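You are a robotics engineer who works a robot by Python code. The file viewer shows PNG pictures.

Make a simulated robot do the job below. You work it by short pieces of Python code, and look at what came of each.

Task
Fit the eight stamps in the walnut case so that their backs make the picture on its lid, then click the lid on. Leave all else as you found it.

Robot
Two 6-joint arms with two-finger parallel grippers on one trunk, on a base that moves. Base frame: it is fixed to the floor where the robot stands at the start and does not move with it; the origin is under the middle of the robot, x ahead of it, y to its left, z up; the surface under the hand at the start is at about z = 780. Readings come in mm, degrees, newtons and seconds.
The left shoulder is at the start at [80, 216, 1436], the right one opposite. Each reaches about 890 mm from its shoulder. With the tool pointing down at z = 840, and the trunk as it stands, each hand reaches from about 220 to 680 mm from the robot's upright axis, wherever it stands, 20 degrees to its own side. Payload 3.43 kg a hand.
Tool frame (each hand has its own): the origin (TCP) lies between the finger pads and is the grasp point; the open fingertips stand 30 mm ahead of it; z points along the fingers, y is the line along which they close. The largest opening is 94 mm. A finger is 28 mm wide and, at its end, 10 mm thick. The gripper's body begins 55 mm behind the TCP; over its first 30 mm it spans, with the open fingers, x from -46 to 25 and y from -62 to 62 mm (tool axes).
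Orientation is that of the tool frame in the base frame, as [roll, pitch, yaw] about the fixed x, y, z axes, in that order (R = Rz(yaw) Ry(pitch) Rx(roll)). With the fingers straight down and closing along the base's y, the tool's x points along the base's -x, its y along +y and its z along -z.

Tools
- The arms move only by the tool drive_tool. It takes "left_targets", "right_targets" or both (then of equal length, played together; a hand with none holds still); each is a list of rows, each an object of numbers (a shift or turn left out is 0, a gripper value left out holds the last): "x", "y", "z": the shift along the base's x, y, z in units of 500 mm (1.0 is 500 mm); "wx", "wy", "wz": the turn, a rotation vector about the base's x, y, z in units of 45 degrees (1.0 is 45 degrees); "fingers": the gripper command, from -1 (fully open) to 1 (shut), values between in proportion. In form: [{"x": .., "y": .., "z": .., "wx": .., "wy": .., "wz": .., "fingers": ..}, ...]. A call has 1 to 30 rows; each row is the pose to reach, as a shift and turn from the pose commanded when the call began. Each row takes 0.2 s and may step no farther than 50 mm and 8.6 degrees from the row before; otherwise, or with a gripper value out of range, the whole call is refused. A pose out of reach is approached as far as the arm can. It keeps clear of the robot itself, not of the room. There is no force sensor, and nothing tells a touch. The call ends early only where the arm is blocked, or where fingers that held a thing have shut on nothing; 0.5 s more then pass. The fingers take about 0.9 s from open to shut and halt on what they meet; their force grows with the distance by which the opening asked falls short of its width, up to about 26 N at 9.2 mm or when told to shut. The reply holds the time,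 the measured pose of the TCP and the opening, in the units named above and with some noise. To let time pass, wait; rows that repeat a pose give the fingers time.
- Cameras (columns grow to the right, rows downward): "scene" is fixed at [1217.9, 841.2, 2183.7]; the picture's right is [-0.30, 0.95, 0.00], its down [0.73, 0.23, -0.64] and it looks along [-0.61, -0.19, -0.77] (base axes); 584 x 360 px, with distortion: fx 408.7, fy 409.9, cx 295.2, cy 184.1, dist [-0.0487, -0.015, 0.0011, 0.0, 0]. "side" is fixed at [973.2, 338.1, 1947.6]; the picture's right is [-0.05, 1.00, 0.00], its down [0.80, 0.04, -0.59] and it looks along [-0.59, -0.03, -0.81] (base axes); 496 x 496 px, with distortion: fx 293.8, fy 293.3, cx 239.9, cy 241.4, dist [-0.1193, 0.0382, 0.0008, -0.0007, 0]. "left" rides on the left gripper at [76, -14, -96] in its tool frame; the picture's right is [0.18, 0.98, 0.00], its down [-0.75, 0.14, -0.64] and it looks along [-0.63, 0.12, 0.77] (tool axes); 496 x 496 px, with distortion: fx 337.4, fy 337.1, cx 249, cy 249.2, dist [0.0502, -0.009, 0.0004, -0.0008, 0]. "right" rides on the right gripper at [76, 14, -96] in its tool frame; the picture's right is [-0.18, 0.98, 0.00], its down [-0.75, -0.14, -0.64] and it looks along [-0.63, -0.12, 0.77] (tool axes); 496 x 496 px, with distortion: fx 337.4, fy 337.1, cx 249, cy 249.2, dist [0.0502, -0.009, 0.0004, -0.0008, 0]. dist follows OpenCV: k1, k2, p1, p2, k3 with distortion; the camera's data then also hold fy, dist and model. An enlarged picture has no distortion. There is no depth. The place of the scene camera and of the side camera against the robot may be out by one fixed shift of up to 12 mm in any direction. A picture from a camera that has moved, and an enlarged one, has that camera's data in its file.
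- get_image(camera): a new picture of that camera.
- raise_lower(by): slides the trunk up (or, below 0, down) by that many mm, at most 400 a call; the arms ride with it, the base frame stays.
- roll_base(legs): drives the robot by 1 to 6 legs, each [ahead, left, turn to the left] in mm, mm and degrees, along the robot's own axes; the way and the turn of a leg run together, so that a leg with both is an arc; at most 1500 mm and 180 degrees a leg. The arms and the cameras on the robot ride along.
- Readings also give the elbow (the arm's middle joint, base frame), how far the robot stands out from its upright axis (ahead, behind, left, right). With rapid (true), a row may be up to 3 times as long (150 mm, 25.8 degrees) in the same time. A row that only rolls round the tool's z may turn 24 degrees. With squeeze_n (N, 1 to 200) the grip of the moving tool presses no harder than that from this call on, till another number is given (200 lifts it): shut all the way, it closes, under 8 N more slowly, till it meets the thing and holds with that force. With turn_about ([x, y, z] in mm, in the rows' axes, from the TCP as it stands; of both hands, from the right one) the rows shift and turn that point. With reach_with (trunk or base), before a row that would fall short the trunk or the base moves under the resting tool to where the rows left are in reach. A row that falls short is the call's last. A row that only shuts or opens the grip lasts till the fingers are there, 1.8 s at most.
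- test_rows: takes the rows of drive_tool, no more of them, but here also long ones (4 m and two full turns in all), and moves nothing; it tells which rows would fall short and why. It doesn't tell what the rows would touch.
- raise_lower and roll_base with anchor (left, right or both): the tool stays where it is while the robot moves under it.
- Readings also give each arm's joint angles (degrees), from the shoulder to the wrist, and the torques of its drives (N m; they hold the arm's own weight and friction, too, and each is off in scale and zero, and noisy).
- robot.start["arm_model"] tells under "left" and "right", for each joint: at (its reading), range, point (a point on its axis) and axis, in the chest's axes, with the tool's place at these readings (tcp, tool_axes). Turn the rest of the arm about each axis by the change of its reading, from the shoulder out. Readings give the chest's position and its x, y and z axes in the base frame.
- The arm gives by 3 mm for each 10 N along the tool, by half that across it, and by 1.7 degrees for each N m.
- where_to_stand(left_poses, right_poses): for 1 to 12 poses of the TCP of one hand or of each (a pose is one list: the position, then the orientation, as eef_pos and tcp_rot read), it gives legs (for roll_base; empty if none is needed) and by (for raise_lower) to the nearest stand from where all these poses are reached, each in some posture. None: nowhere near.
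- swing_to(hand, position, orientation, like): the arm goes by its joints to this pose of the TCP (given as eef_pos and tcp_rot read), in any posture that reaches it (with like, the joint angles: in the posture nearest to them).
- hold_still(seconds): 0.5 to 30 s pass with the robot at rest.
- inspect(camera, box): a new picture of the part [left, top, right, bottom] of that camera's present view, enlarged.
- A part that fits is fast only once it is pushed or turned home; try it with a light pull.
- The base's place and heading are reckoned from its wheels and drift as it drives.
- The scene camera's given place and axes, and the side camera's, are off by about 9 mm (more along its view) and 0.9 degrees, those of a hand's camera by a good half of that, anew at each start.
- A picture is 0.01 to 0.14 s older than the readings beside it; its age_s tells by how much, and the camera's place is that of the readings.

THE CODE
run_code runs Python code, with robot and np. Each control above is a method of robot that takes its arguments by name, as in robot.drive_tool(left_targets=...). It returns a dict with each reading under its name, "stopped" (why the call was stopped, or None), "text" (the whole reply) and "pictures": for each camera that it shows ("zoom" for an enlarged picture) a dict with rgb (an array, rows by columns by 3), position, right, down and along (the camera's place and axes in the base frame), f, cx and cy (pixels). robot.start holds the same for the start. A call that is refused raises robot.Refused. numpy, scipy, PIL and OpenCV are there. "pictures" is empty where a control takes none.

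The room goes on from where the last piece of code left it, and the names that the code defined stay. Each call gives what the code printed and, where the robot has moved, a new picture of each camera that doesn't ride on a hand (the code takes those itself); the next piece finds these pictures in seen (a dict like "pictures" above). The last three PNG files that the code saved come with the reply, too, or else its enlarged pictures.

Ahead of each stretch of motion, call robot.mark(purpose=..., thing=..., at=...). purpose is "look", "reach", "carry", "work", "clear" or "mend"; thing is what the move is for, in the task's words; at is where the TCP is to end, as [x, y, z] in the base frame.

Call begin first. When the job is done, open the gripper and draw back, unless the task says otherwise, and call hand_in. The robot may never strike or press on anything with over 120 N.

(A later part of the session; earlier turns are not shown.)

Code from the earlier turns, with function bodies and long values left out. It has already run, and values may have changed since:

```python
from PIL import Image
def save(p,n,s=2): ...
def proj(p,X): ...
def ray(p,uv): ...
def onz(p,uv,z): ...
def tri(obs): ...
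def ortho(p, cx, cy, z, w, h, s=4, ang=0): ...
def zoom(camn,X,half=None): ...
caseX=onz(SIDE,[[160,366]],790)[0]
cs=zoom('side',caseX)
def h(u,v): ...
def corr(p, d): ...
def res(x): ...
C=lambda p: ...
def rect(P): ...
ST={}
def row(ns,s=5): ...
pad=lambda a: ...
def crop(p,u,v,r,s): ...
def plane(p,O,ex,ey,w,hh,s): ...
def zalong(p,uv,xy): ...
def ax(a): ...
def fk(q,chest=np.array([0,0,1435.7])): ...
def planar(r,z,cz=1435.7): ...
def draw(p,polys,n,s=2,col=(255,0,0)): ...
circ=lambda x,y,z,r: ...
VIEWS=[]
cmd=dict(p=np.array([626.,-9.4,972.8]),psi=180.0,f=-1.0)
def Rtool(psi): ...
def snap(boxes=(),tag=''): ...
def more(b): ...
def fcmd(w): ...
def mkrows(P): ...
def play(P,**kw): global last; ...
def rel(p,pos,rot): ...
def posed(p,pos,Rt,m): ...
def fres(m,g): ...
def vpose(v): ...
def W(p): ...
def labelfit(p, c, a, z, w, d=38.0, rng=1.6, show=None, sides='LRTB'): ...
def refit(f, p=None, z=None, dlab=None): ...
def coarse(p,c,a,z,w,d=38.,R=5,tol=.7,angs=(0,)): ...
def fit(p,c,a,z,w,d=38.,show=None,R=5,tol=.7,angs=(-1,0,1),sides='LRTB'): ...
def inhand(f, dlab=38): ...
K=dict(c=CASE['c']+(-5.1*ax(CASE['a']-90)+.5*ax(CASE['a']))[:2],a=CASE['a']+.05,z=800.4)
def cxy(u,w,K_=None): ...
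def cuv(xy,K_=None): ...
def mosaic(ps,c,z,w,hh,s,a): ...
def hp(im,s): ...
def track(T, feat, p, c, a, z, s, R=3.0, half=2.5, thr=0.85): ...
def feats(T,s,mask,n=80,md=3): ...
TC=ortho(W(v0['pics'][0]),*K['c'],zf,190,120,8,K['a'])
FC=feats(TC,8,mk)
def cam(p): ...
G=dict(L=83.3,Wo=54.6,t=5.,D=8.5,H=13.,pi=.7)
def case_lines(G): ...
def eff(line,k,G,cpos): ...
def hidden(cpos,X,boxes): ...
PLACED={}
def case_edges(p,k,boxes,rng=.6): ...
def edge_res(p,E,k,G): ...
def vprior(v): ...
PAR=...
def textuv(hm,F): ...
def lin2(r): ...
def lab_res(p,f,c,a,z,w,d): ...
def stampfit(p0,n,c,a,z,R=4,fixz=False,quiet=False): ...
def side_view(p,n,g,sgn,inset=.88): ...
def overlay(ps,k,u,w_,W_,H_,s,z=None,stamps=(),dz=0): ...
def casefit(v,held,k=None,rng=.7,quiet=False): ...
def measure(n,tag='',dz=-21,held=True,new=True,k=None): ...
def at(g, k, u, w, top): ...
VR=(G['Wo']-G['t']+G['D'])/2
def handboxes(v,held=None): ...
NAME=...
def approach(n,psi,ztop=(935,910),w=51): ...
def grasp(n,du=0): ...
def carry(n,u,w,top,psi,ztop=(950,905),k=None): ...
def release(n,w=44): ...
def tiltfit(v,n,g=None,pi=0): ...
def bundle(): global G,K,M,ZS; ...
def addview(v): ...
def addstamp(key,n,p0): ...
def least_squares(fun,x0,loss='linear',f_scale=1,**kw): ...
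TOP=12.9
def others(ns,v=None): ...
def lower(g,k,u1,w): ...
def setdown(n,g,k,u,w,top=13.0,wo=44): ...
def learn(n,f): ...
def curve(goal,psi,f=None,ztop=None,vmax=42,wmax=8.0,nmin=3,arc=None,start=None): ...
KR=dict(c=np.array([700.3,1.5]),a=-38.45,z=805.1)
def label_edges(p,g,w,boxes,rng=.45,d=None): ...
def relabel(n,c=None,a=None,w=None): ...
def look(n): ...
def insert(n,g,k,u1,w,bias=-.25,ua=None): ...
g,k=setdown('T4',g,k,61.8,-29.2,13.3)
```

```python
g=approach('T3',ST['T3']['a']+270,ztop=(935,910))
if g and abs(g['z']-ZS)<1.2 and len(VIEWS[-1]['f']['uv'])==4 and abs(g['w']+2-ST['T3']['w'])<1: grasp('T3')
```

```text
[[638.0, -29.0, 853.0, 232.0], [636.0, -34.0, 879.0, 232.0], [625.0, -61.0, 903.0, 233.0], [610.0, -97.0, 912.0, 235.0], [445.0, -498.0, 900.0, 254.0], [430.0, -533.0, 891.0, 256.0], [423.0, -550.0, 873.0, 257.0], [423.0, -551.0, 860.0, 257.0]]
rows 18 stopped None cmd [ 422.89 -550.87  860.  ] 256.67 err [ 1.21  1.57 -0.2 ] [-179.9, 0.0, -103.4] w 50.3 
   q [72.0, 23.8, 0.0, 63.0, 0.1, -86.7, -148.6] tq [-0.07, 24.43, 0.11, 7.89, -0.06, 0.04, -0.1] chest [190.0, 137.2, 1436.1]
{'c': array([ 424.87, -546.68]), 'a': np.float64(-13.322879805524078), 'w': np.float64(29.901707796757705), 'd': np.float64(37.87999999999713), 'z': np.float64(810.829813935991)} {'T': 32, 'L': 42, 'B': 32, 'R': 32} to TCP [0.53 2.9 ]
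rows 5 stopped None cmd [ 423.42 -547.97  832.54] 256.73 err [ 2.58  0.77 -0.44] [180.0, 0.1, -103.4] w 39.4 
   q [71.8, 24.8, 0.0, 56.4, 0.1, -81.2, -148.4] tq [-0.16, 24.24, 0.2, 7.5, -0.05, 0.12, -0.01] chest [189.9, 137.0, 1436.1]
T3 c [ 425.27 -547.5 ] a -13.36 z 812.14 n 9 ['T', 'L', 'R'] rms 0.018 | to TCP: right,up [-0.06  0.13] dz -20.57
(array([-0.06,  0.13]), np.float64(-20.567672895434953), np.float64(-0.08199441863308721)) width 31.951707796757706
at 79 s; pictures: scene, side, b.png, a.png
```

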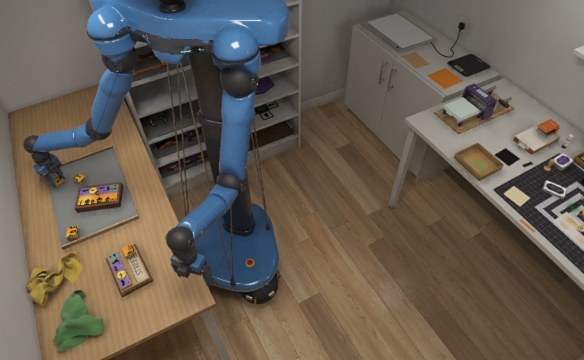

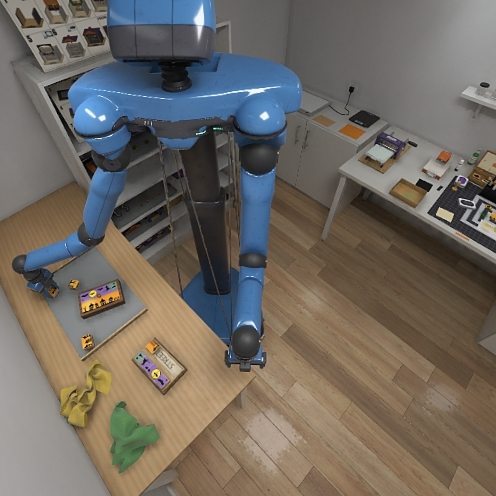

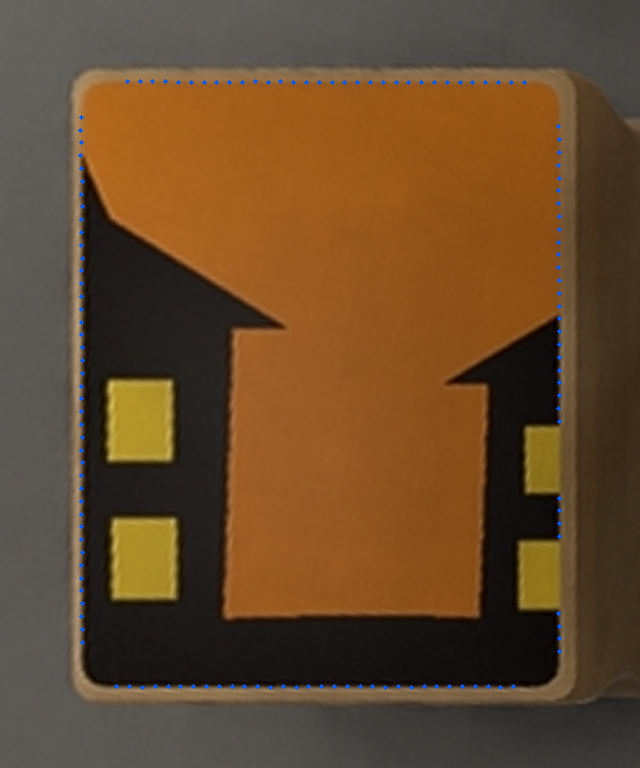

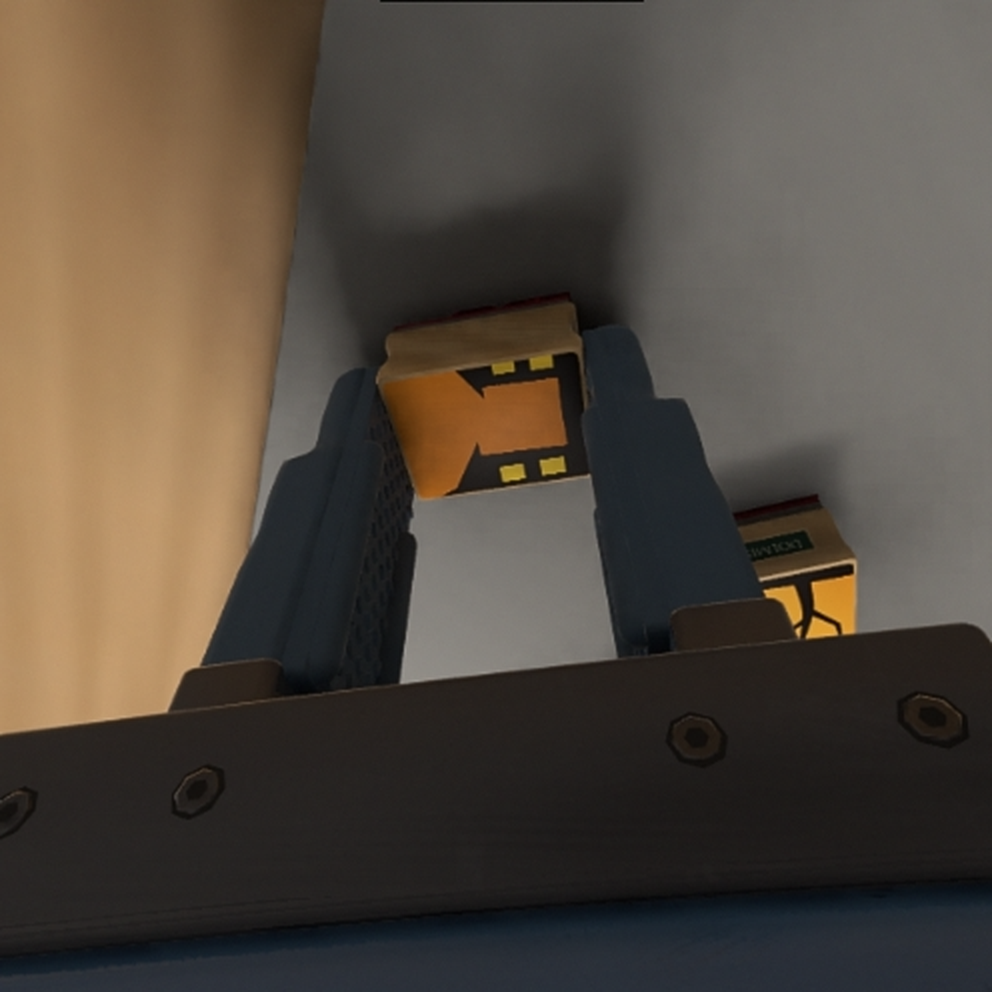

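```python
def casemoved():
    p=zoom('side',caseX); p['cam']='side'; o=[]
    for q in (cs,p):
        k=dict(K)
        for it in range(2):
            E={n:u for n,u in case_edges(C(q),k,[],1.0).items() if n in('oB','oL','oT')}
            x=least_squares(lambda x:np.concatenate([lin2(r) for r in edge_res(C(q),E,dict(c=x[:2],a=x[2],z=K['z']),G).values()]),np.r_[k['c'],k['a']]).x; k=dict(c=x[:2],a=x[2],z=K['z'])
        o.append(x); print(list(E),end=' ')
    print('case moved',o[1]-o[0]); Image.fromarray(ortho(C(p),*K['c'],K['z']+TOP,210,140,5,K['a'])).save('c.png'); return o[1]-o[0]
casemoved()
KR.update(c=np.array([699.6,1.3]),a=-38.35); KC=KR
PLACED['T4']=np.array([62.0,-29.4]); PLACED['S4']=np.array([69.3,28.4])
U=PLACED['T4'][0]-ST['T4']['w']/2-ST['T3']['w']/2; print(U)
g,k=carry('T3',U-4.5,-VR,28,231.8,ztop=(955,905)); others(['T4','S4','S3']); tiltfit(VIEWS[-1],'T3')
```

```text
['oT', 'oB', 'oL'] ['oT', 'oB', 'oL'] case moved [-0.2  -0.29  0.25]
25.039416187791794
[[423.0, -548.0, 846.0, 257.0], [424.0, -546.0, 873.0, 257.0], [433.0, -526.0, 906.0, 256.0], [448.0, -492.0, 920.0, 254.0], [655.0, -16.0, 888.0, 233.0], [663.0, 2.0, 871.0, 232.0], [664.0, 3.0, 858.0, 232.0], [664.0, 3.0, 854.0, 232.0]]
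rows 20 stopped None cmd [663.97   3.22 853.67] 231.88 err [ 2.63  0.18 -1.87] [-179.8, 0.0, -128.2] w 39.4 
   q [-11.8, 7.7, 0.0, 84.7, -0.1, -92.2, -40.0] tq [-0.23, 16.83, 0.19, 8.3, -0.07, 0.14, -0.04] chest [189.8, 136.8, 1436.1]
case vs K [-0.14  0.64] da 0.32 dz -1.02 text 3 rms 0.68 {'dT': -0.14, 'oB': 0.0, 'dB': -0.06, 'qB': 0.12, 'pL': -0.04}
T3 c [666.34   3.29] a -37.96 z 831.66 n 9 ['T', 'L', 'R'] rms 0.032 | to TCP: right,up [-0.05  0.24] dz -20.72
IN CASE u,v [ 20.12 -28.64] da 0.14 top over rim 28.43 | case in cmd frame [699.15   1.26] 804.52
   T4 [ 62.49 -29.61] da -0.01
   S4 [69.61 28.74] da 0.15
   S3 [32.3  29.19] da 0.13
T3  33 shift r,u,z [ 0.06 -0.04  0.09] tilt about right, up(+ = right side down), yaw [ 0.29 -0.12 -0.18] rms 0.018
at 83 s; pictures: scene, side, c.png, a.png
```

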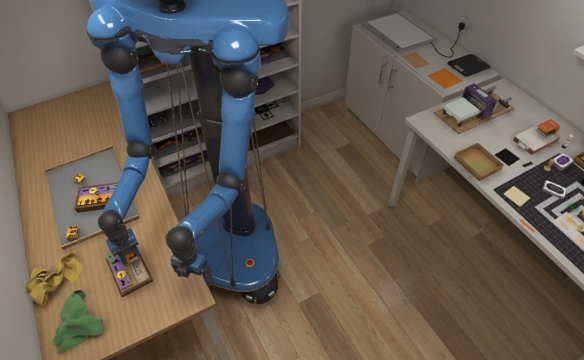

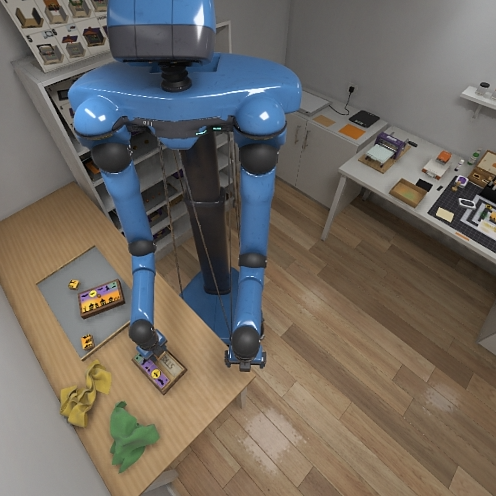

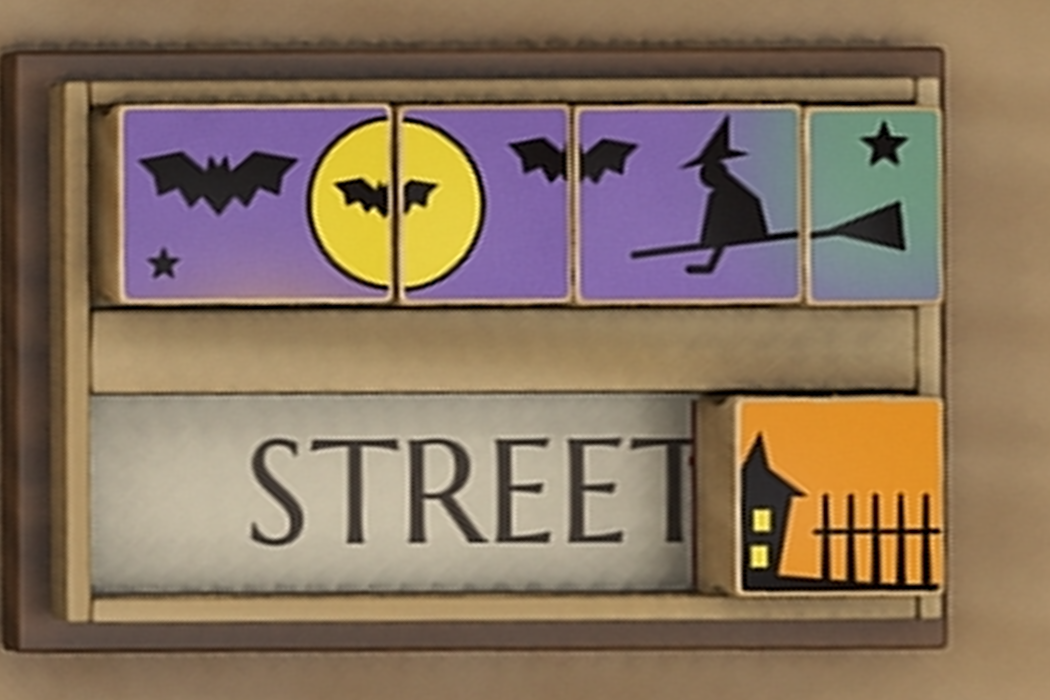

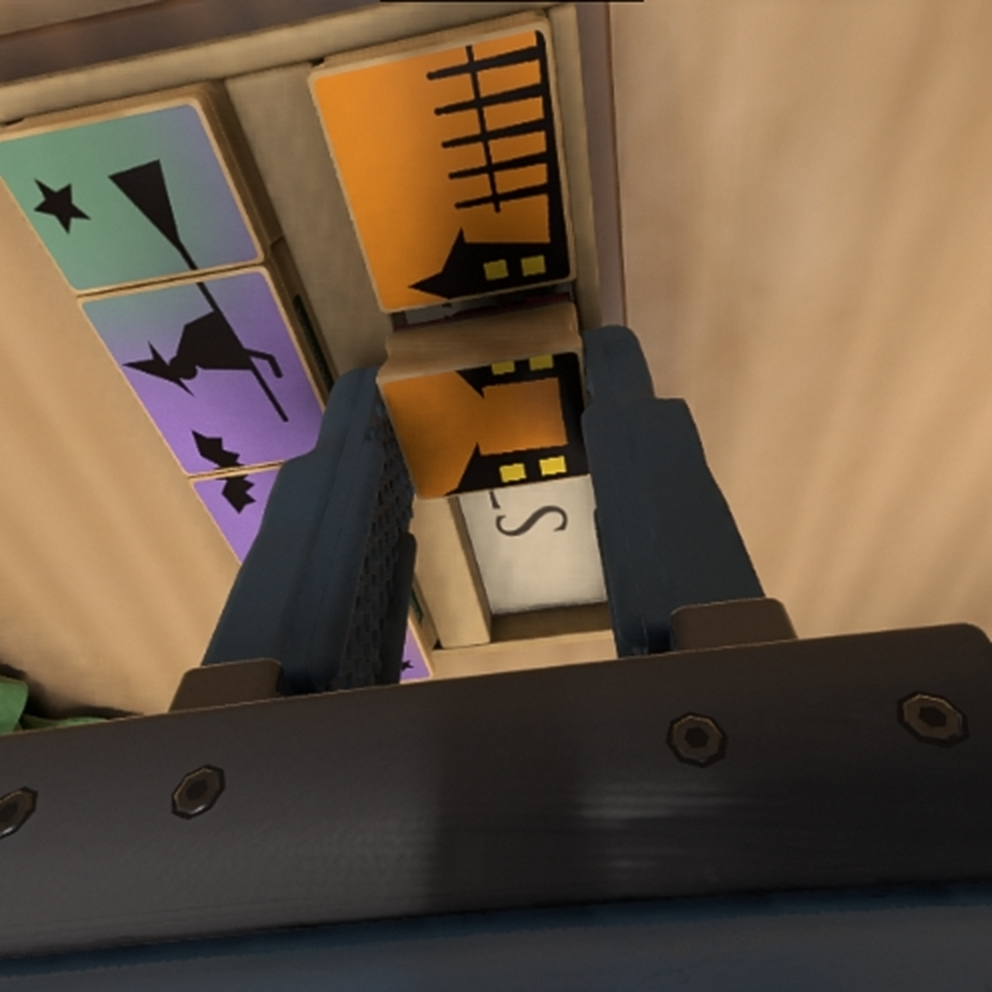

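```python
REF={'S4':(69.3,28.45,.1),'S3':(32.2,29.0,.15),'S2':(-8.45,29.28,.33),'S1':(-54.44,29.64,.05)}
K.update(c=K['c']+[-.2,-.29],a=K['a']+.25)
def casefit(v,held,k=None,rng=.7,quiet=False,bx=None):
    k=dict(k or K); x0=np.r_[k['c'],k['a'],k['z']]; bx=handboxes(v,held) if bx is None else bx; ps=[W(p) for p in v['pics']]; FT=textuv(PAR['hom'],FC)
    for it in range(3):
        TX=[]
        for p in ps:
            i,uv=track(TC,FC,p,k['c'],k['a'],k['z']-G['H'],8,R=3.5,thr=.88)
            if len(i):
                ok=~hidden(p['position'],onz(p,uv,k['z']-G['H']),bx)
                if ok.sum()>1: TX.append((p,FT[i[ok]],uv[ok],-G['H'],.06))
            for n,(u,w,da) in REF.items():
                i,uv=track(ST[n]['T'],ST[n]['F'],p,cxy(u,w,k),k['a']+da,k['z']+TOP,10,R=3 if it==0 else 1,half=2.,thr=.9)
                if len(i)>2:
                    F=ST[n]['F'][i]; t=np.radians(da); TX.append((p,np.c_[u+F[:,0]-t*F[:,1],w+F[:,1]+t*F[:,0]],uv,TOP,.12))
        ED=[(p,case_edges(p,k,bx,rng if it<2 else .45)) for p in ps] if (it or not TX) else []
        def rr(x):
            kk=dict(c=x[:2],a=x[2],z=x[3]); o=list((x-x0)/[2,2,1,1])
            for p,F,uv,dz,s in TX: o+=list((cuv(onz(p,uv,x[3]+dz),kk)-F).ravel()/(s*max(1,np.sqrt(len(F)/6))))
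            for p,E in ED:
                for r in edge_res(p,E,kk,G).values(): o+=list(np.array(lin2(r))/.1)
            return np.array(o)
        so=least_squares(rr,np.r_[k['c'],k['a'],k['z']],loss='cauchy',f_scale=1.5); x=so.x; k=dict(c=x[:2],a=x[2],z=x[3])
    v['k']=k
    if not quiet:
        e={}
        for p,E in ED:
            for n,r in edge_res(p,E,k,G).items(): e.setdefault(n,[]).append(r.mean())
        print('case vs K',cuv(k['c']),'da %.2f dz %.2f'%(k['a']-K['a'],k['z']-K['z']),'pts',sum(len(t[1]) for t in TX),'rms %.2f'%np.sqrt(np.mean(so.fun**2)),{n:round(float(np.mean(r)),2) for n,r in e.items()})
    return k
g,k=measure('T3',new=False); o=others(['T4']); U=o['T4'][0]-ST['T4']['w']/2-ST['T3']['w']/2; print(U)
assert abs(U-25.3)<.7 and abs(cuv(g['c'],k)[1]+28.7)<.5
g,k=insert('T3',g,k,U+.1,-VR,bias=0); others(['T4'])
```

```text
case vs K [-0.15  0.6 ] da 0.12 dz -0.63 pts 44 rms 0.45 {'oB': 0.02, 'dB': -0.1, 'qB': 0.1, 'pL': 0.06}
T3 c [666.33   3.28] a -37.96 z 831.66 n 9 ['T', 'L', 'R'] rms 0.033 | to TCP: right,up [-0.04  0.24] dz -20.71
IN CASE u,v [ 19.76 -28.63] da 0.10 top over rim 28.04 | case in cmd frame [698.92   1.01] 804.92
   T4 [ 62.24 -29.65] da -0.07
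25.27610243680777
rows 3 stopped None cmd [662.65   2.11 846.63] 231.82 err [ 1.85  1.79 -0.43] [-179.7, 0.0, -128.2] w 39.4 
   q [-11.8, 7.4, 0.0, 83.8, -0.2, -91.0, -40.1] tq [0.05, 16.38, 0.22, 7.88, -0.09, 0.16, -0.02] chest [190.1, 137.2, 1436.1]
case vs K [0.42 0.85] da 0.02 dz 0.72 pts 44 rms 0.43 {'oB': 0.05, 'dB': -0.11, 'qB': 0.09}
T3 c [664.83   2.31] a -38.01 z 826.17 n 9 ['T', 'L', 'R'] rms 0.032 | to TCP: right,up [-0.05  0.25] dz -20.67
IN CASE u,v [ 20.94 -29.44] da 0.15 top over rim 21.20 | case in cmd frame [698.96   0.28] 804.76
rows 3 stopped None cmd [660.08  -1.51 838.83] 231.82 err [ 2.02  0.91 -0.33] [-179.7, 0.1, -128.2] w 39.4 
   q [-11.4, 7.0, 0.0, 82.9, -0.1, -89.7, -40.5] tq [0.66, 16.68, 0.21, 7.65, -0.11, 0.1, -0.07] chest [189.9, 137.1, 1436.1]
case vs K [ 0.05 -0.37] da 0.03 dz -0.24 pts 41 rms 0.52 {'oB': 0.03, 'dB': -0.13, 'qB': 0.07, 'dT': -0.14}
T3 c [661.49  -0.03] a -38.04 z 817.72 n 9 ['T', 'L', 'R'] rms 0.030 | to TCP: right,up [-0.03  0.24] dz -20.61
IN CASE u,v [ 25.21 -29.4 ] da 0.11 top over rim 13.70 | case in cmd frame [698.97   0.02] 804.52
   T4 [ 62.39 -29.58] da -0.03
at 85 s; pictures: scene, side, a.png
```

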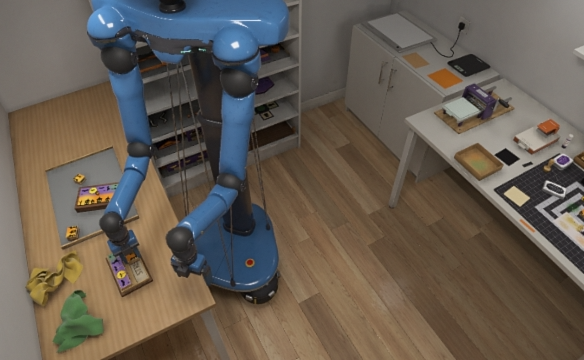

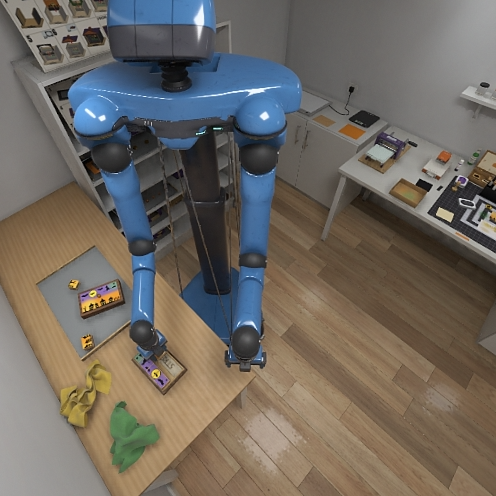

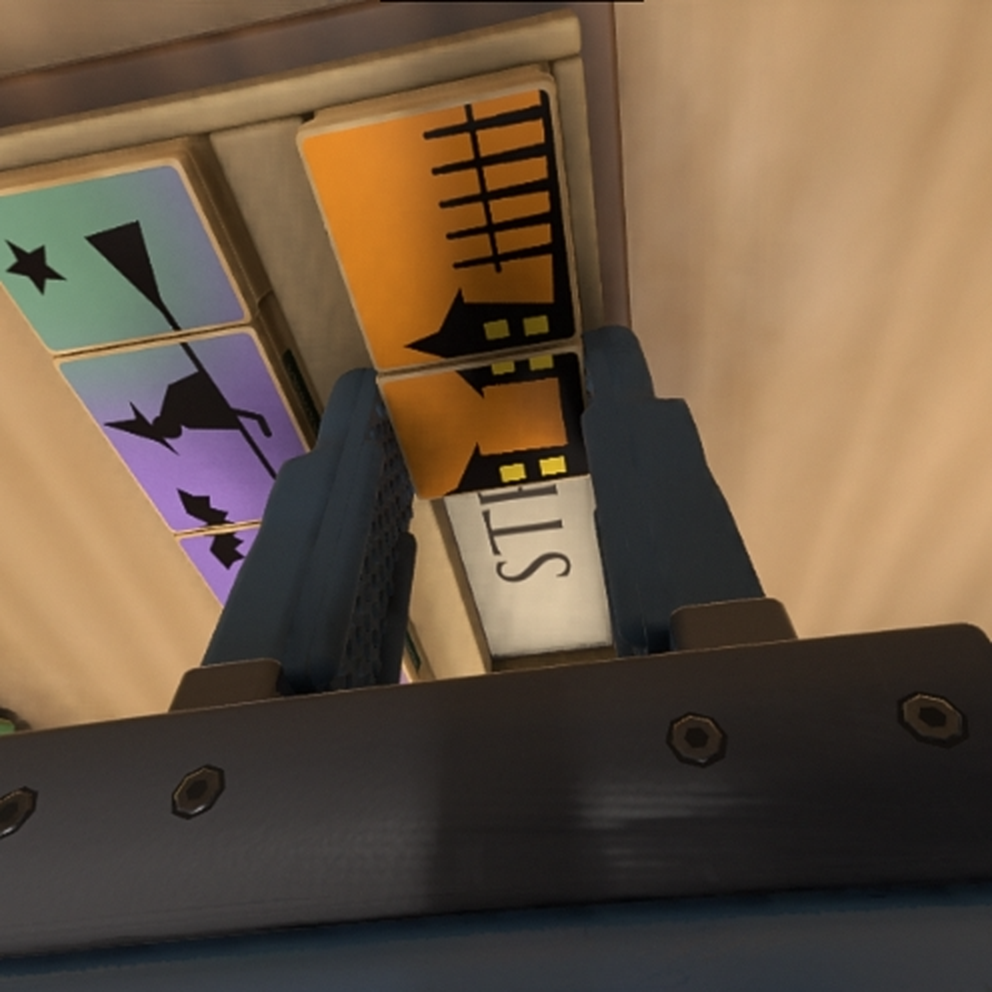

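```python
def setdown(n,g,k,u,w,top=13.0,wo=44):
    q=at(g,k,u,w,top); q[3]=cmd['psi']
    robot.mark(purpose='clear',thing=NAME[n],at=[float(x) for x in q[:3]])
    play([q,np.r_[q[:4],fcmd(wo)]])
    g,k=measure(n,dz=ST[n]['hand'][1],k=k); PLACED[n]=cuv(g['c'],k); save(VIEWS[-1]['pics'][0],'c.png'); return g,k
g,k=setdown('T3',g,k,25.3,-29.3); PLACED.update(others(['T4']))
if abs(g['z']-k['z']-TOP)<1 and PLACED['T3'][0]>24:
    ST['T2']['a']+=1.5; g=approach('T2',ST['T2']['a']+270,ztop=(905,890))
```

```text
rows 2 stopped None cmd [660.1   -1.65 838.13] 231.82 err [1.2  0.65 0.97] [-179.8, 0.1, -128.2] w 44.2 
   q [-11.4, 6.9, 0.0, 83.0, -0.1, -89.7, -40.5] tq [-0.08, 16.46, 0.43, 7.97, -0.05, 0.08, -0.03] chest [189.8, 137.0, 1436.1]
case vs K [0.26 0.63] da 0.02 dz 0.95 pts 39 rms 0.39 {'oB': 0.06, 'dB': -0.15, 'pB': 0.02, 'qB': 0.05}
T3 c [662.11  -0.72] a -38.14 z 817.95 n 9 ['T', 'L', 'B', 'R'] rms 0.022 | to TCP: right,up [-1.24  0.64] dz -21.09
IN CASE u,v [ 25.15 -29.48] da 0.01 top over rim 12.74 | case in cmd frame [700.09   0.5 ] 804.29
   T4 [ 62.39 -29.54] da 0.00
[[660.0, -2.0, 851.0, 232.0], [659.0, -10.0, 876.0, 231.0], [657.0, -46.0, 890.0, 229.0], [653.0, -85.0, 894.0, 226.0], [641.0, -242.0, 889.0, 215.0], [638.0, -281.0, 883.0, 212.0], [636.0, -305.0, 873.0, 210.0], [636.0, -307.0, 860.0, 210.0]]
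rows 11 stopped None cmd [ 635.63 -307.3   860.  ] 209.82 err [ 1.97  1.   -1.3 ] [179.9, 0.0, -150.3] w 50.3 
   q [31.9, 12.3, 0.0, 79.7, 0.0, -92.0, -61.6] tq [-0.52, 18.01, 0.36, 8.17, -0.12, 0.13, 0.05] chest [189.7, 137.4, 1436.1]
{'c': array([ 636.12, -305.56]), 'a': np.float64(-60.366791668781325), 'w': np.float64(49.46290427359784), 'd': np.float64(37.880000000016494), 'z': np.float64(812.7558142118341)} {'T': 26, 'L': 42, 'B': 58, 'R': 43} to TCP [-1.13  1.26]
at 88 s; pictures: scene, side, c.png, a.png, b.png
```

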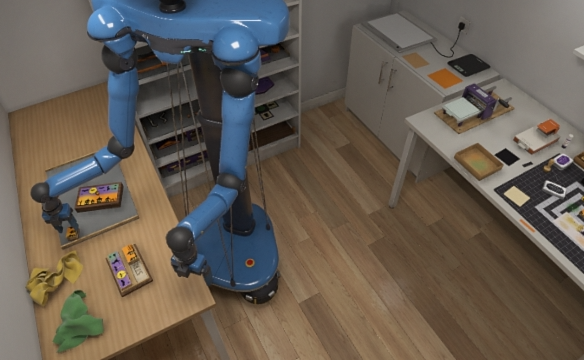

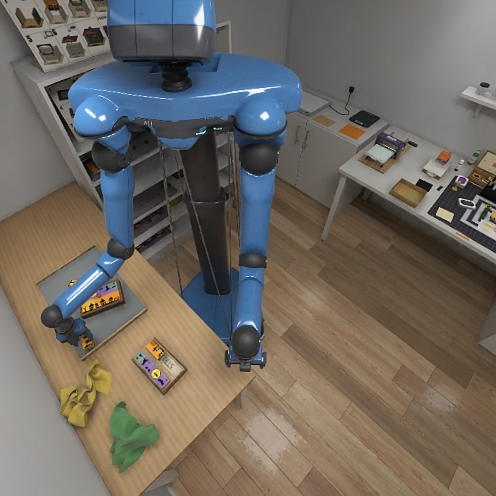

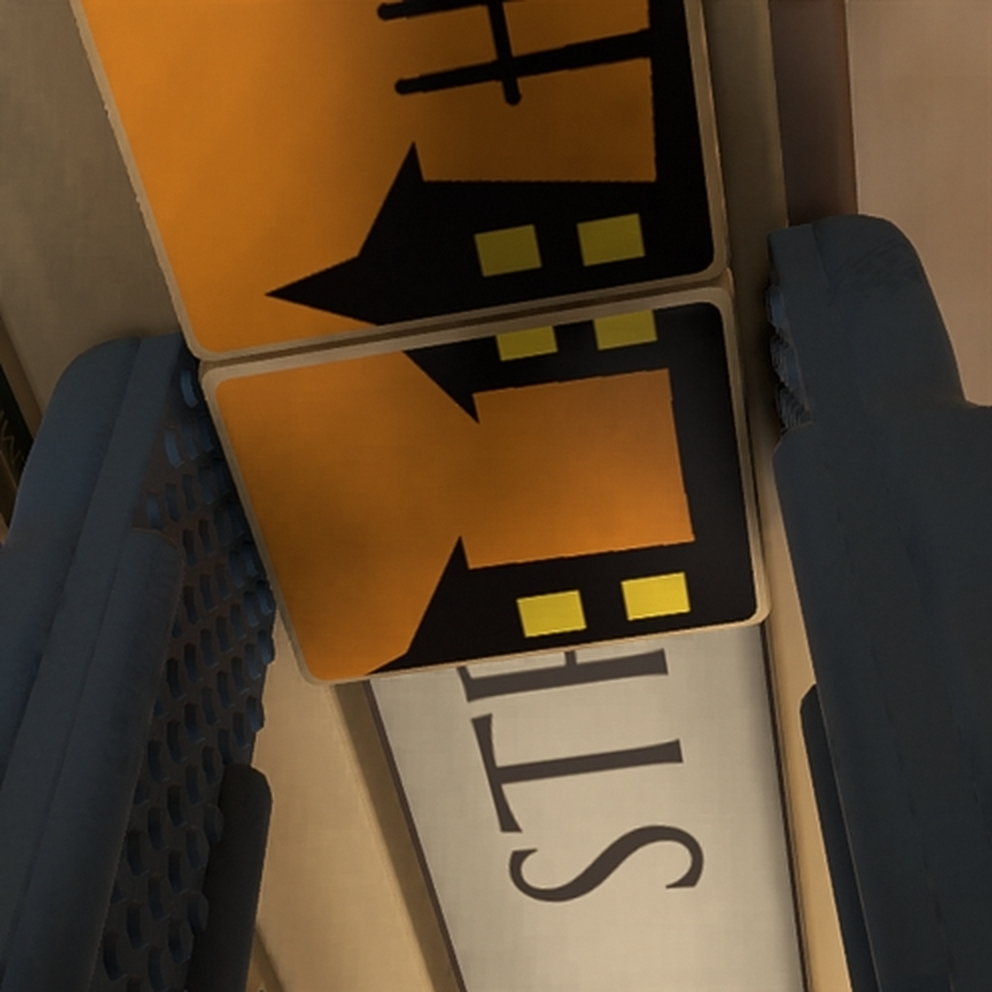

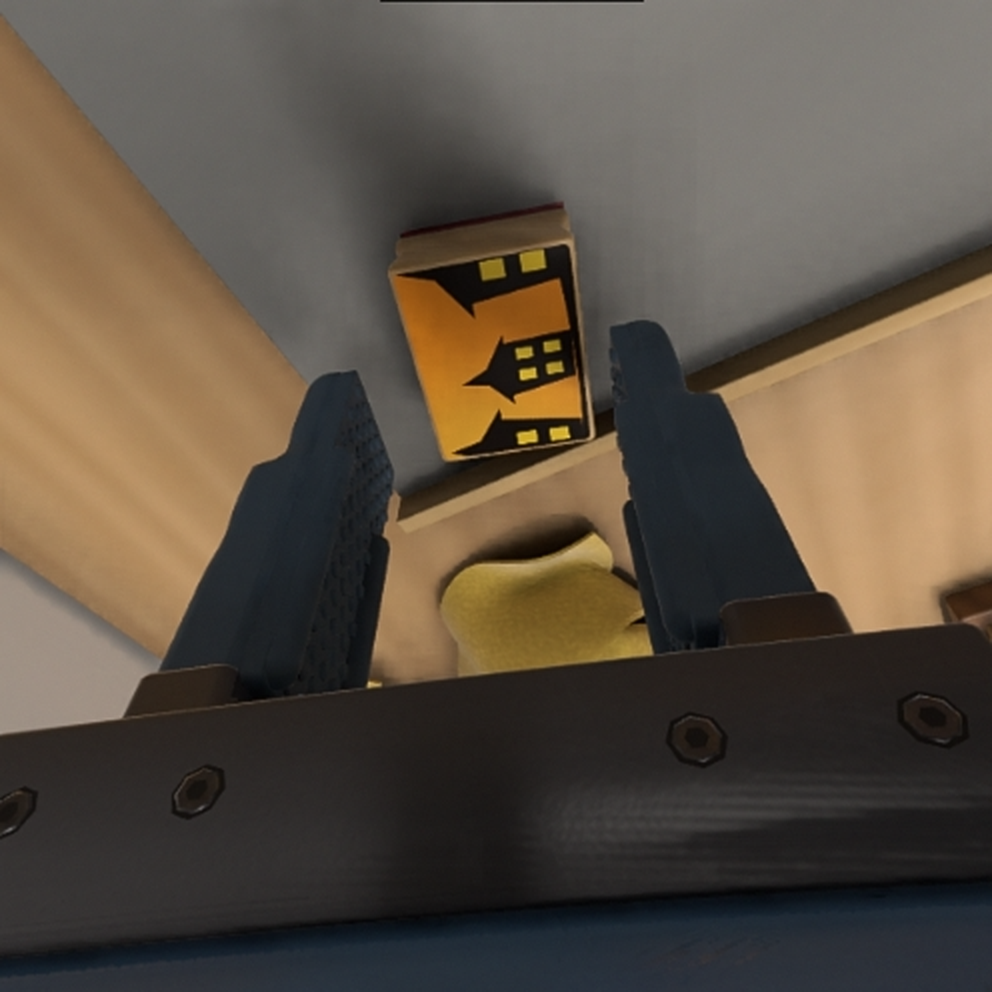

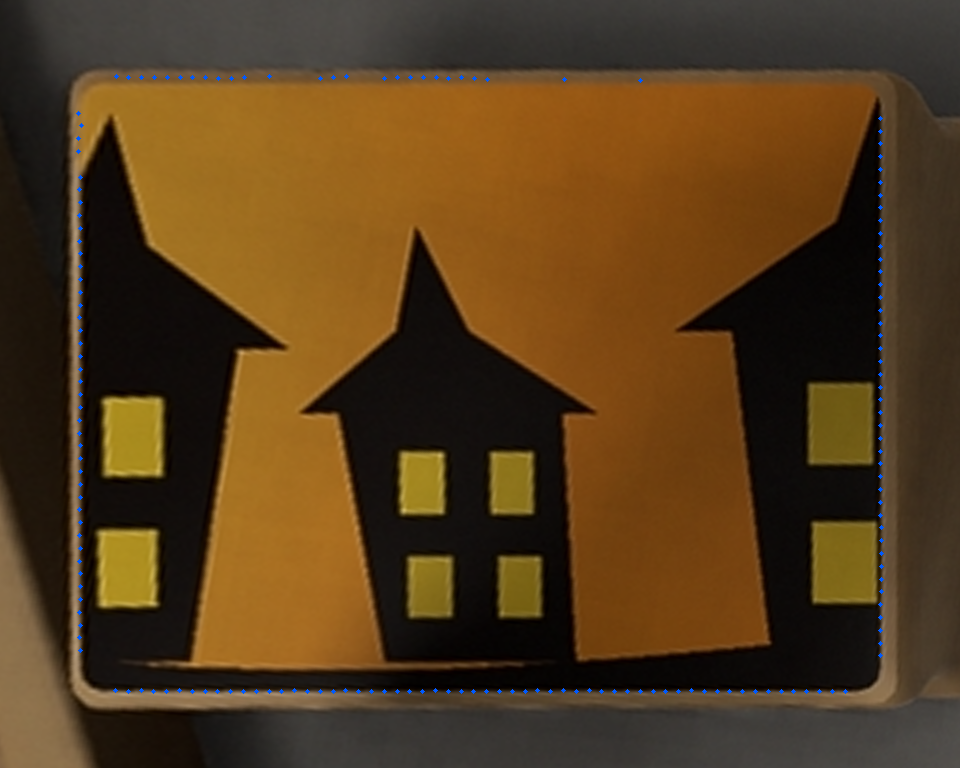

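```python
_le=label_edges
def label_edges(p,g,w,boxes,rng=.45,d=None):
    E=_le(p,g,w,boxes,rng,d)
    if not any(abs(w-ST[n]['lw'])<1e-9 for n in ('S1','S2','S3','S4')):
        im=p['rgb'].astype(np.float32).copy(); im[...,2]=(255+im[...,2]-im[...,0])/2; E.pop('T',None)
        E2=_le(dict(p,rgb=im),g,w,boxes,rng,d)
        if 'T' in E2: E['T']=E2['T']
    return E
g=relabel('T2')
if abs(g['z']-ZS)<1.2 and len(VIEWS[-1]['f']['uv'])==4 and abs(g['w']-50)<.3: grasp('T2')
```

```text
{'c': array([ 636.71, -305.16]), 'a': np.float64(-60.37376943712021), 'w': np.float64(49.921749603891875), 'd': np.float64(37.88000000000108), 'z': np.float64(811.4474493167163)} {'L': 39, 'B': 58, 'R': 43, 'T': 58} to TCP [-0.54  1.66]
rows 5 stopped None cmd [ 635.09 -305.64  833.46] 209.59 err [1.91 0.24 0.44] [179.9, -0.1, -150.3] w 39.4 
   q [31.7, 12.6, 0.0, 74.6, -0.1, -87.3, -61.4] tq [-0.55, 19.33, 0.29, 7.85, -0.1, 0.09, 0.02] chest [189.9, 137.0, 1436.1]
T2 c [ 636.1  -305.94] a -60.13 z 811.37 n 25 ['L', 'B', 'R', 'T'] rms 0.021 | to TCP: right,up [0.39 0.14] dz -22.26
(array([0.39, 0.14]), np.float64(-22.25507935610267), np.float64(0.27030191974631634)) width 51.97174960389187
at 90 s; pictures: scene, side, b.png, a.png
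```

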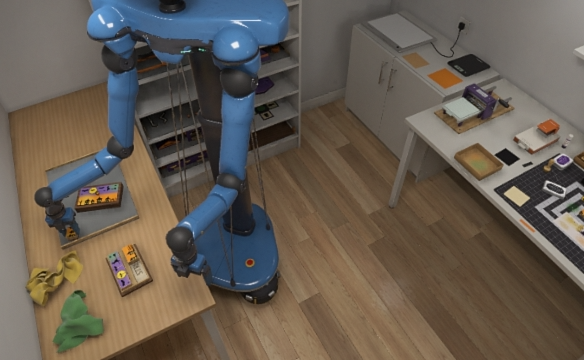

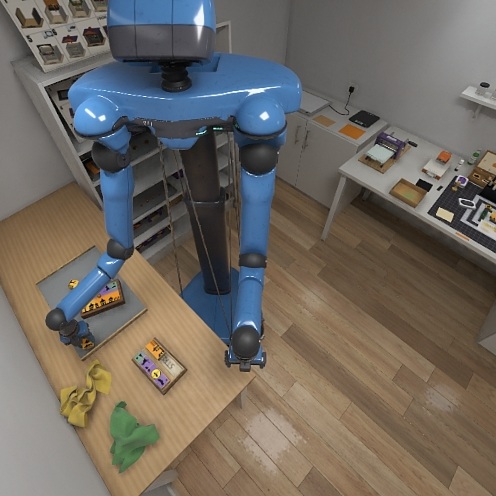

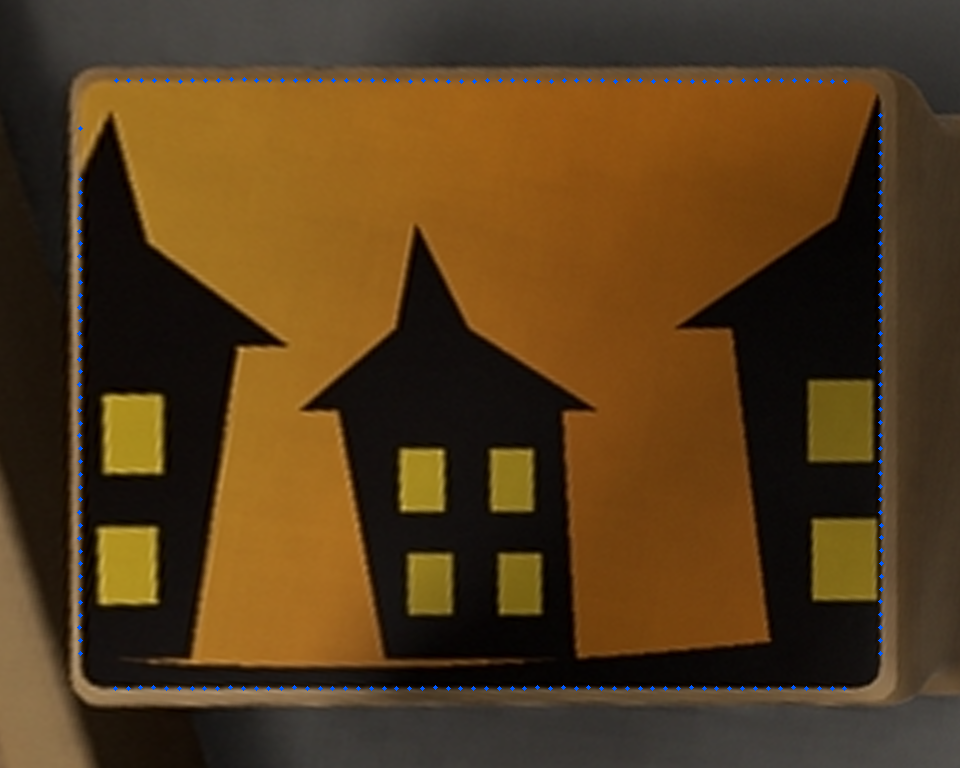

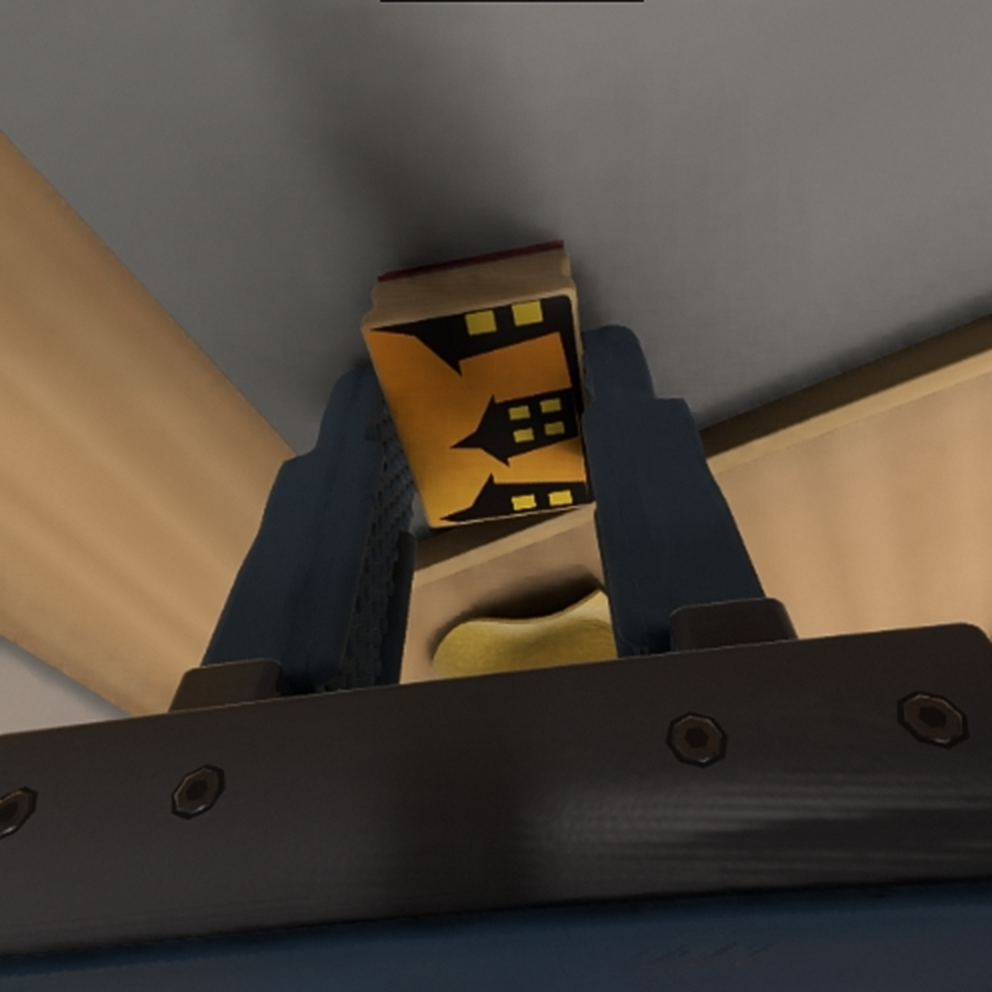

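```python
KR.update(c=np.array([699.5,.9]),a=-38.2,z=804.9); KC=KR
U=PLACED['T3'][0]-ST['T3']['w']/2-ST['T2']['w']/2; print(U)
g,k=carry('T2',U-4.5,-VR,28,231.85,ztop=(920,900)); o=others(['T3']); x=tiltfit(VIEWS[-1],'T2')
U=o['T3'][0]-ST['T3']['w']/2-ST['T2']['w']/2; print(U)
if abs(U+16.8)<.7 and abs(cuv(g['c'],k)[1]+VR)<1.6 and abs(x[3:5]).max()<.8:
    g,k=insert('T2',g,k,U,-VR,bias=0 if cuv(g['c'],k)[1]>-VR else -.2); others(['T3'])
```

```text
-16.808179417064963
[[635.0, -306.0, 847.0, 210.0], [636.0, -301.0, 874.0, 210.0], [641.0, -269.0, 898.0, 212.0], [647.0, -229.0, 905.0, 215.0], [686.0, 14.0, 889.0, 230.0], [690.0, 35.0, 873.0, 231.0], [690.0, 36.0, 859.0, 232.0], [690.0, 36.0, 855.0, 232.0]]
rows 13 stopped None cmd [690.02  35.97 855.16] 231.58 err [2.28 1.23 1.04] [180.0, 0.2, -128.4] w 39.4 
   q [-15.3, 13.2, 0.0, 77.9, 0.2, -91.0, -36.2] tq [0.18, 18.37, 0.02, 8.36, -0.06, 0.0, -0.06] chest [190.0, 137.1, 1436.1]
case vs K [-0.61  0.08] da 0.05 dz 0.03 pts 40 rms 0.53 {'oB': 0.08, 'oL': -0.04, 'iL': -0.23}
T2 c [691.83  37.29] a -38.26 z 833.86 n 25 ['L', 'B', 'R', 'T'] rms 0.049 | to TCP: right,up [0.46 0.1 ] dz -21.88
IN CASE u,v [-22.25 -29.03] da -0.13 top over rim 29.58 | case in cmd frame [698.92   0.13] 803.7
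   T3 [ 25.36 -29.54] da 0.06
T2  39 shift r,u,z [-0.24  0.03 -0.39] tilt about right, up(+ = right side down), yaw [-0.08  0.35 -0.01] rms 0.021
-16.602869449452633
rows 3 stopped None cmd [688.85  34.74 846.57] 231.66 err [ 1.75 -0.14  0.23] [180.0, 0.2, -128.4] w 39.4 
   q [-15.2, 13.0, 0.0, 76.6, 0.2, -89.4, -36.4] tq [0.4, 19.1, 0.11, 8.32, 0.0, 0.04, -0.09] chest [190.1, 137.1, 1436.1]
case vs K [-0.39  0.65] da 0.05 dz 0.18 pts 38 rms 0.62 {'oB': 0.11, 'dB': -0.09, 'oL': -0.14, 'iL': -0.3, 'pL': 0.06}
T2 c [690.4   35.48] a -38.30 z 824.85 n 25 ['L', 'B', 'R', 'T'] rms 0.048 | to TCP: right,up [0.46 0.1 ] dz -21.88
IN CASE u,v [-20.16 -29.61] da -0.17 top over rim 20.42 | case in cmd frame [699.5    0.18] 804.28
rows 3 stopped None cmd [686.9   31.76 839.56] 231.66 err [1.   0.74 0.14] [-179.9, 0.2, -128.4] w 39.4 
   q [-14.9, 12.7, 0.0, 75.7, 0.1, -88.2, -36.7] tq [0.36, 17.37, 0.17, 7.94, -0.02, -0.04, -0.06] chest [189.9, 137.2, 1436.2]
case vs K [0.98 0.41] da 0.05 dz 0.10 pts 35 rms 0.65 {'oB': 0.08, 'dB': -0.14, 'qB': 0.05, 'oL': -0.15, 'iL': -0.29, 'pL': 0.09}
T2 c [687.61  31.56] a -38.23 z 817.79 n 25 ['L', 'B', 'R', 'T'] rms 0.047 | to TCP: right,up [0.46 0.13] dz -21.87
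IN CASE u,v [-16.71 -29.14] da -0.10 top over rim 13.44 | case in cmd frame [699.32   0.17] 804.25
   T3 [ 25.36 -29.55] da 0.06
at 95 s; pictures: scene, side, a.png
```

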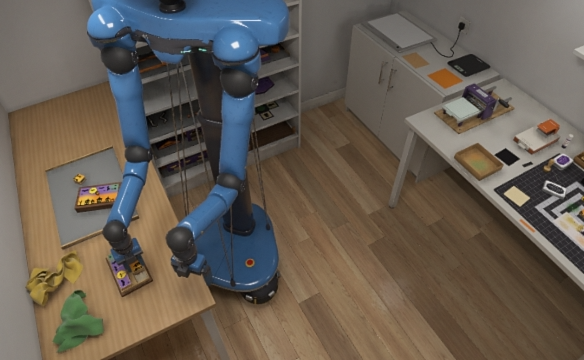

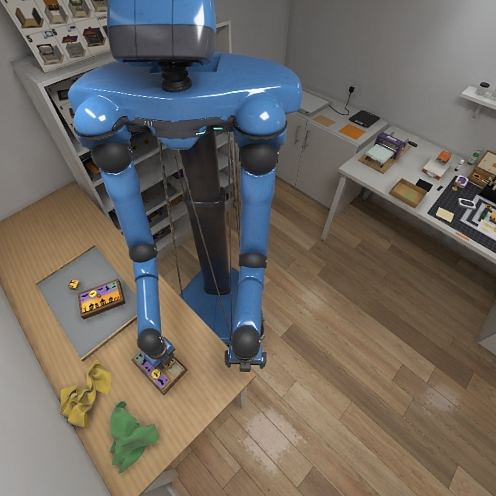

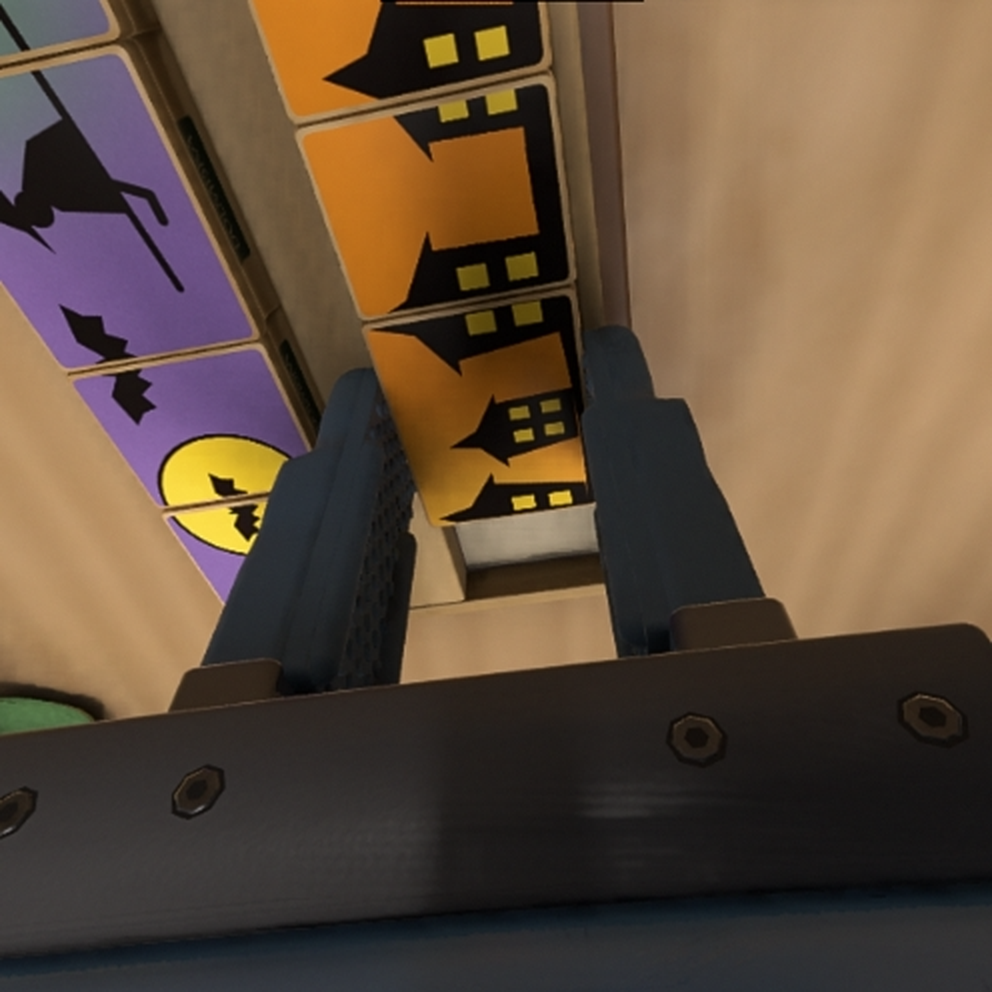

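```python
g,k=setdown('T2',g,k,-16.6,-29.2); PLACED.update(others(['T3'])); print('room',PLACED['T2'][0]-ST['T2']['w']/2+G['L'])
if abs(g['z']-k['z']-TOP)<1 and PLACED['T2'][0]>-18:
    g=approach('T1',ST['T1']['a']+90,ztop=(935,920))
```

```text
rows 2 stopped None cmd [686.78  31.71 839.12] 231.66 err [ 1.22  0.29 -0.22] [180.0, 0.2, -128.4] w 46.0 
   q [-14.9, 12.6, 0.0, 75.7, 0.1, -88.1, -36.7] tq [0.08, 18.97, 0.07, 8.02, -0.02, 0.07, -0.02] chest [190.0, 137.1, 1436.1]
case vs K [0.35 0.46] da 0.11 dz 0.20 pts 31 rms 0.64 {'oB': 0.08, 'dB': -0.14, 'pB': -0.0, 'qB': 0.05, 'oL': -0.12, 'iL': -0.26, 'pL': 0.13}
T2 c [687.93  32.15] a -38.13 z 817.34 n 25 ['L', 'B', 'R', 'T'] rms 0.024 | to TCP: right,up [-0.47  0.41] dz -21.54
IN CASE u,v [-16.78 -29.29] da -0.06 top over rim 12.89 | case in cmd frame [700.11   0.56] 804.69
   T3 [ 25.4  -29.54] da 0.02
room 40.58785698167296
[[687.0, 32.0, 853.0, 232.0], [685.0, 27.0, 880.0, 231.0], [672.0, -3.0, 904.0, 228.0], [656.0, -39.0, 914.0, 224.0], [416.0, -421.0, 907.0, 181.0], [391.0, -451.0, 895.0, 177.0], [381.0, -463.0, 874.0, 175.0], [380.0, -463.0, 860.0, 175.0]]
rows 18 stopped None cmd [ 380.37 -463.41  860.  ] 174.98 err [ 1.83 -1.09  1.  ] [179.8, 0.0, 175.1] w 49.5 
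   q [74.0, 7.0, 0.0, 86.7, 0.1, -93.7, -69.2] tq [-0.57, 15.72, 0.15, 8.22, -0.12, 0.19, 0.04] chest [190.1, 137.1, 1436.1]
{'c': array([ 379.71, -460.23]), 'a': np.float64(84.51159909123488), 'w': np.float64(34.87982480194148), 'd': np.float64(37.8800000000299), 'z': np.float64(815.0859037786737)} {'L': 31, 'B': 40, 'R': 32, 'T': 38} to TCP [-1.04  3.17]
at 101 s; pictures: scene, side, c.png, a.png, b.png
```

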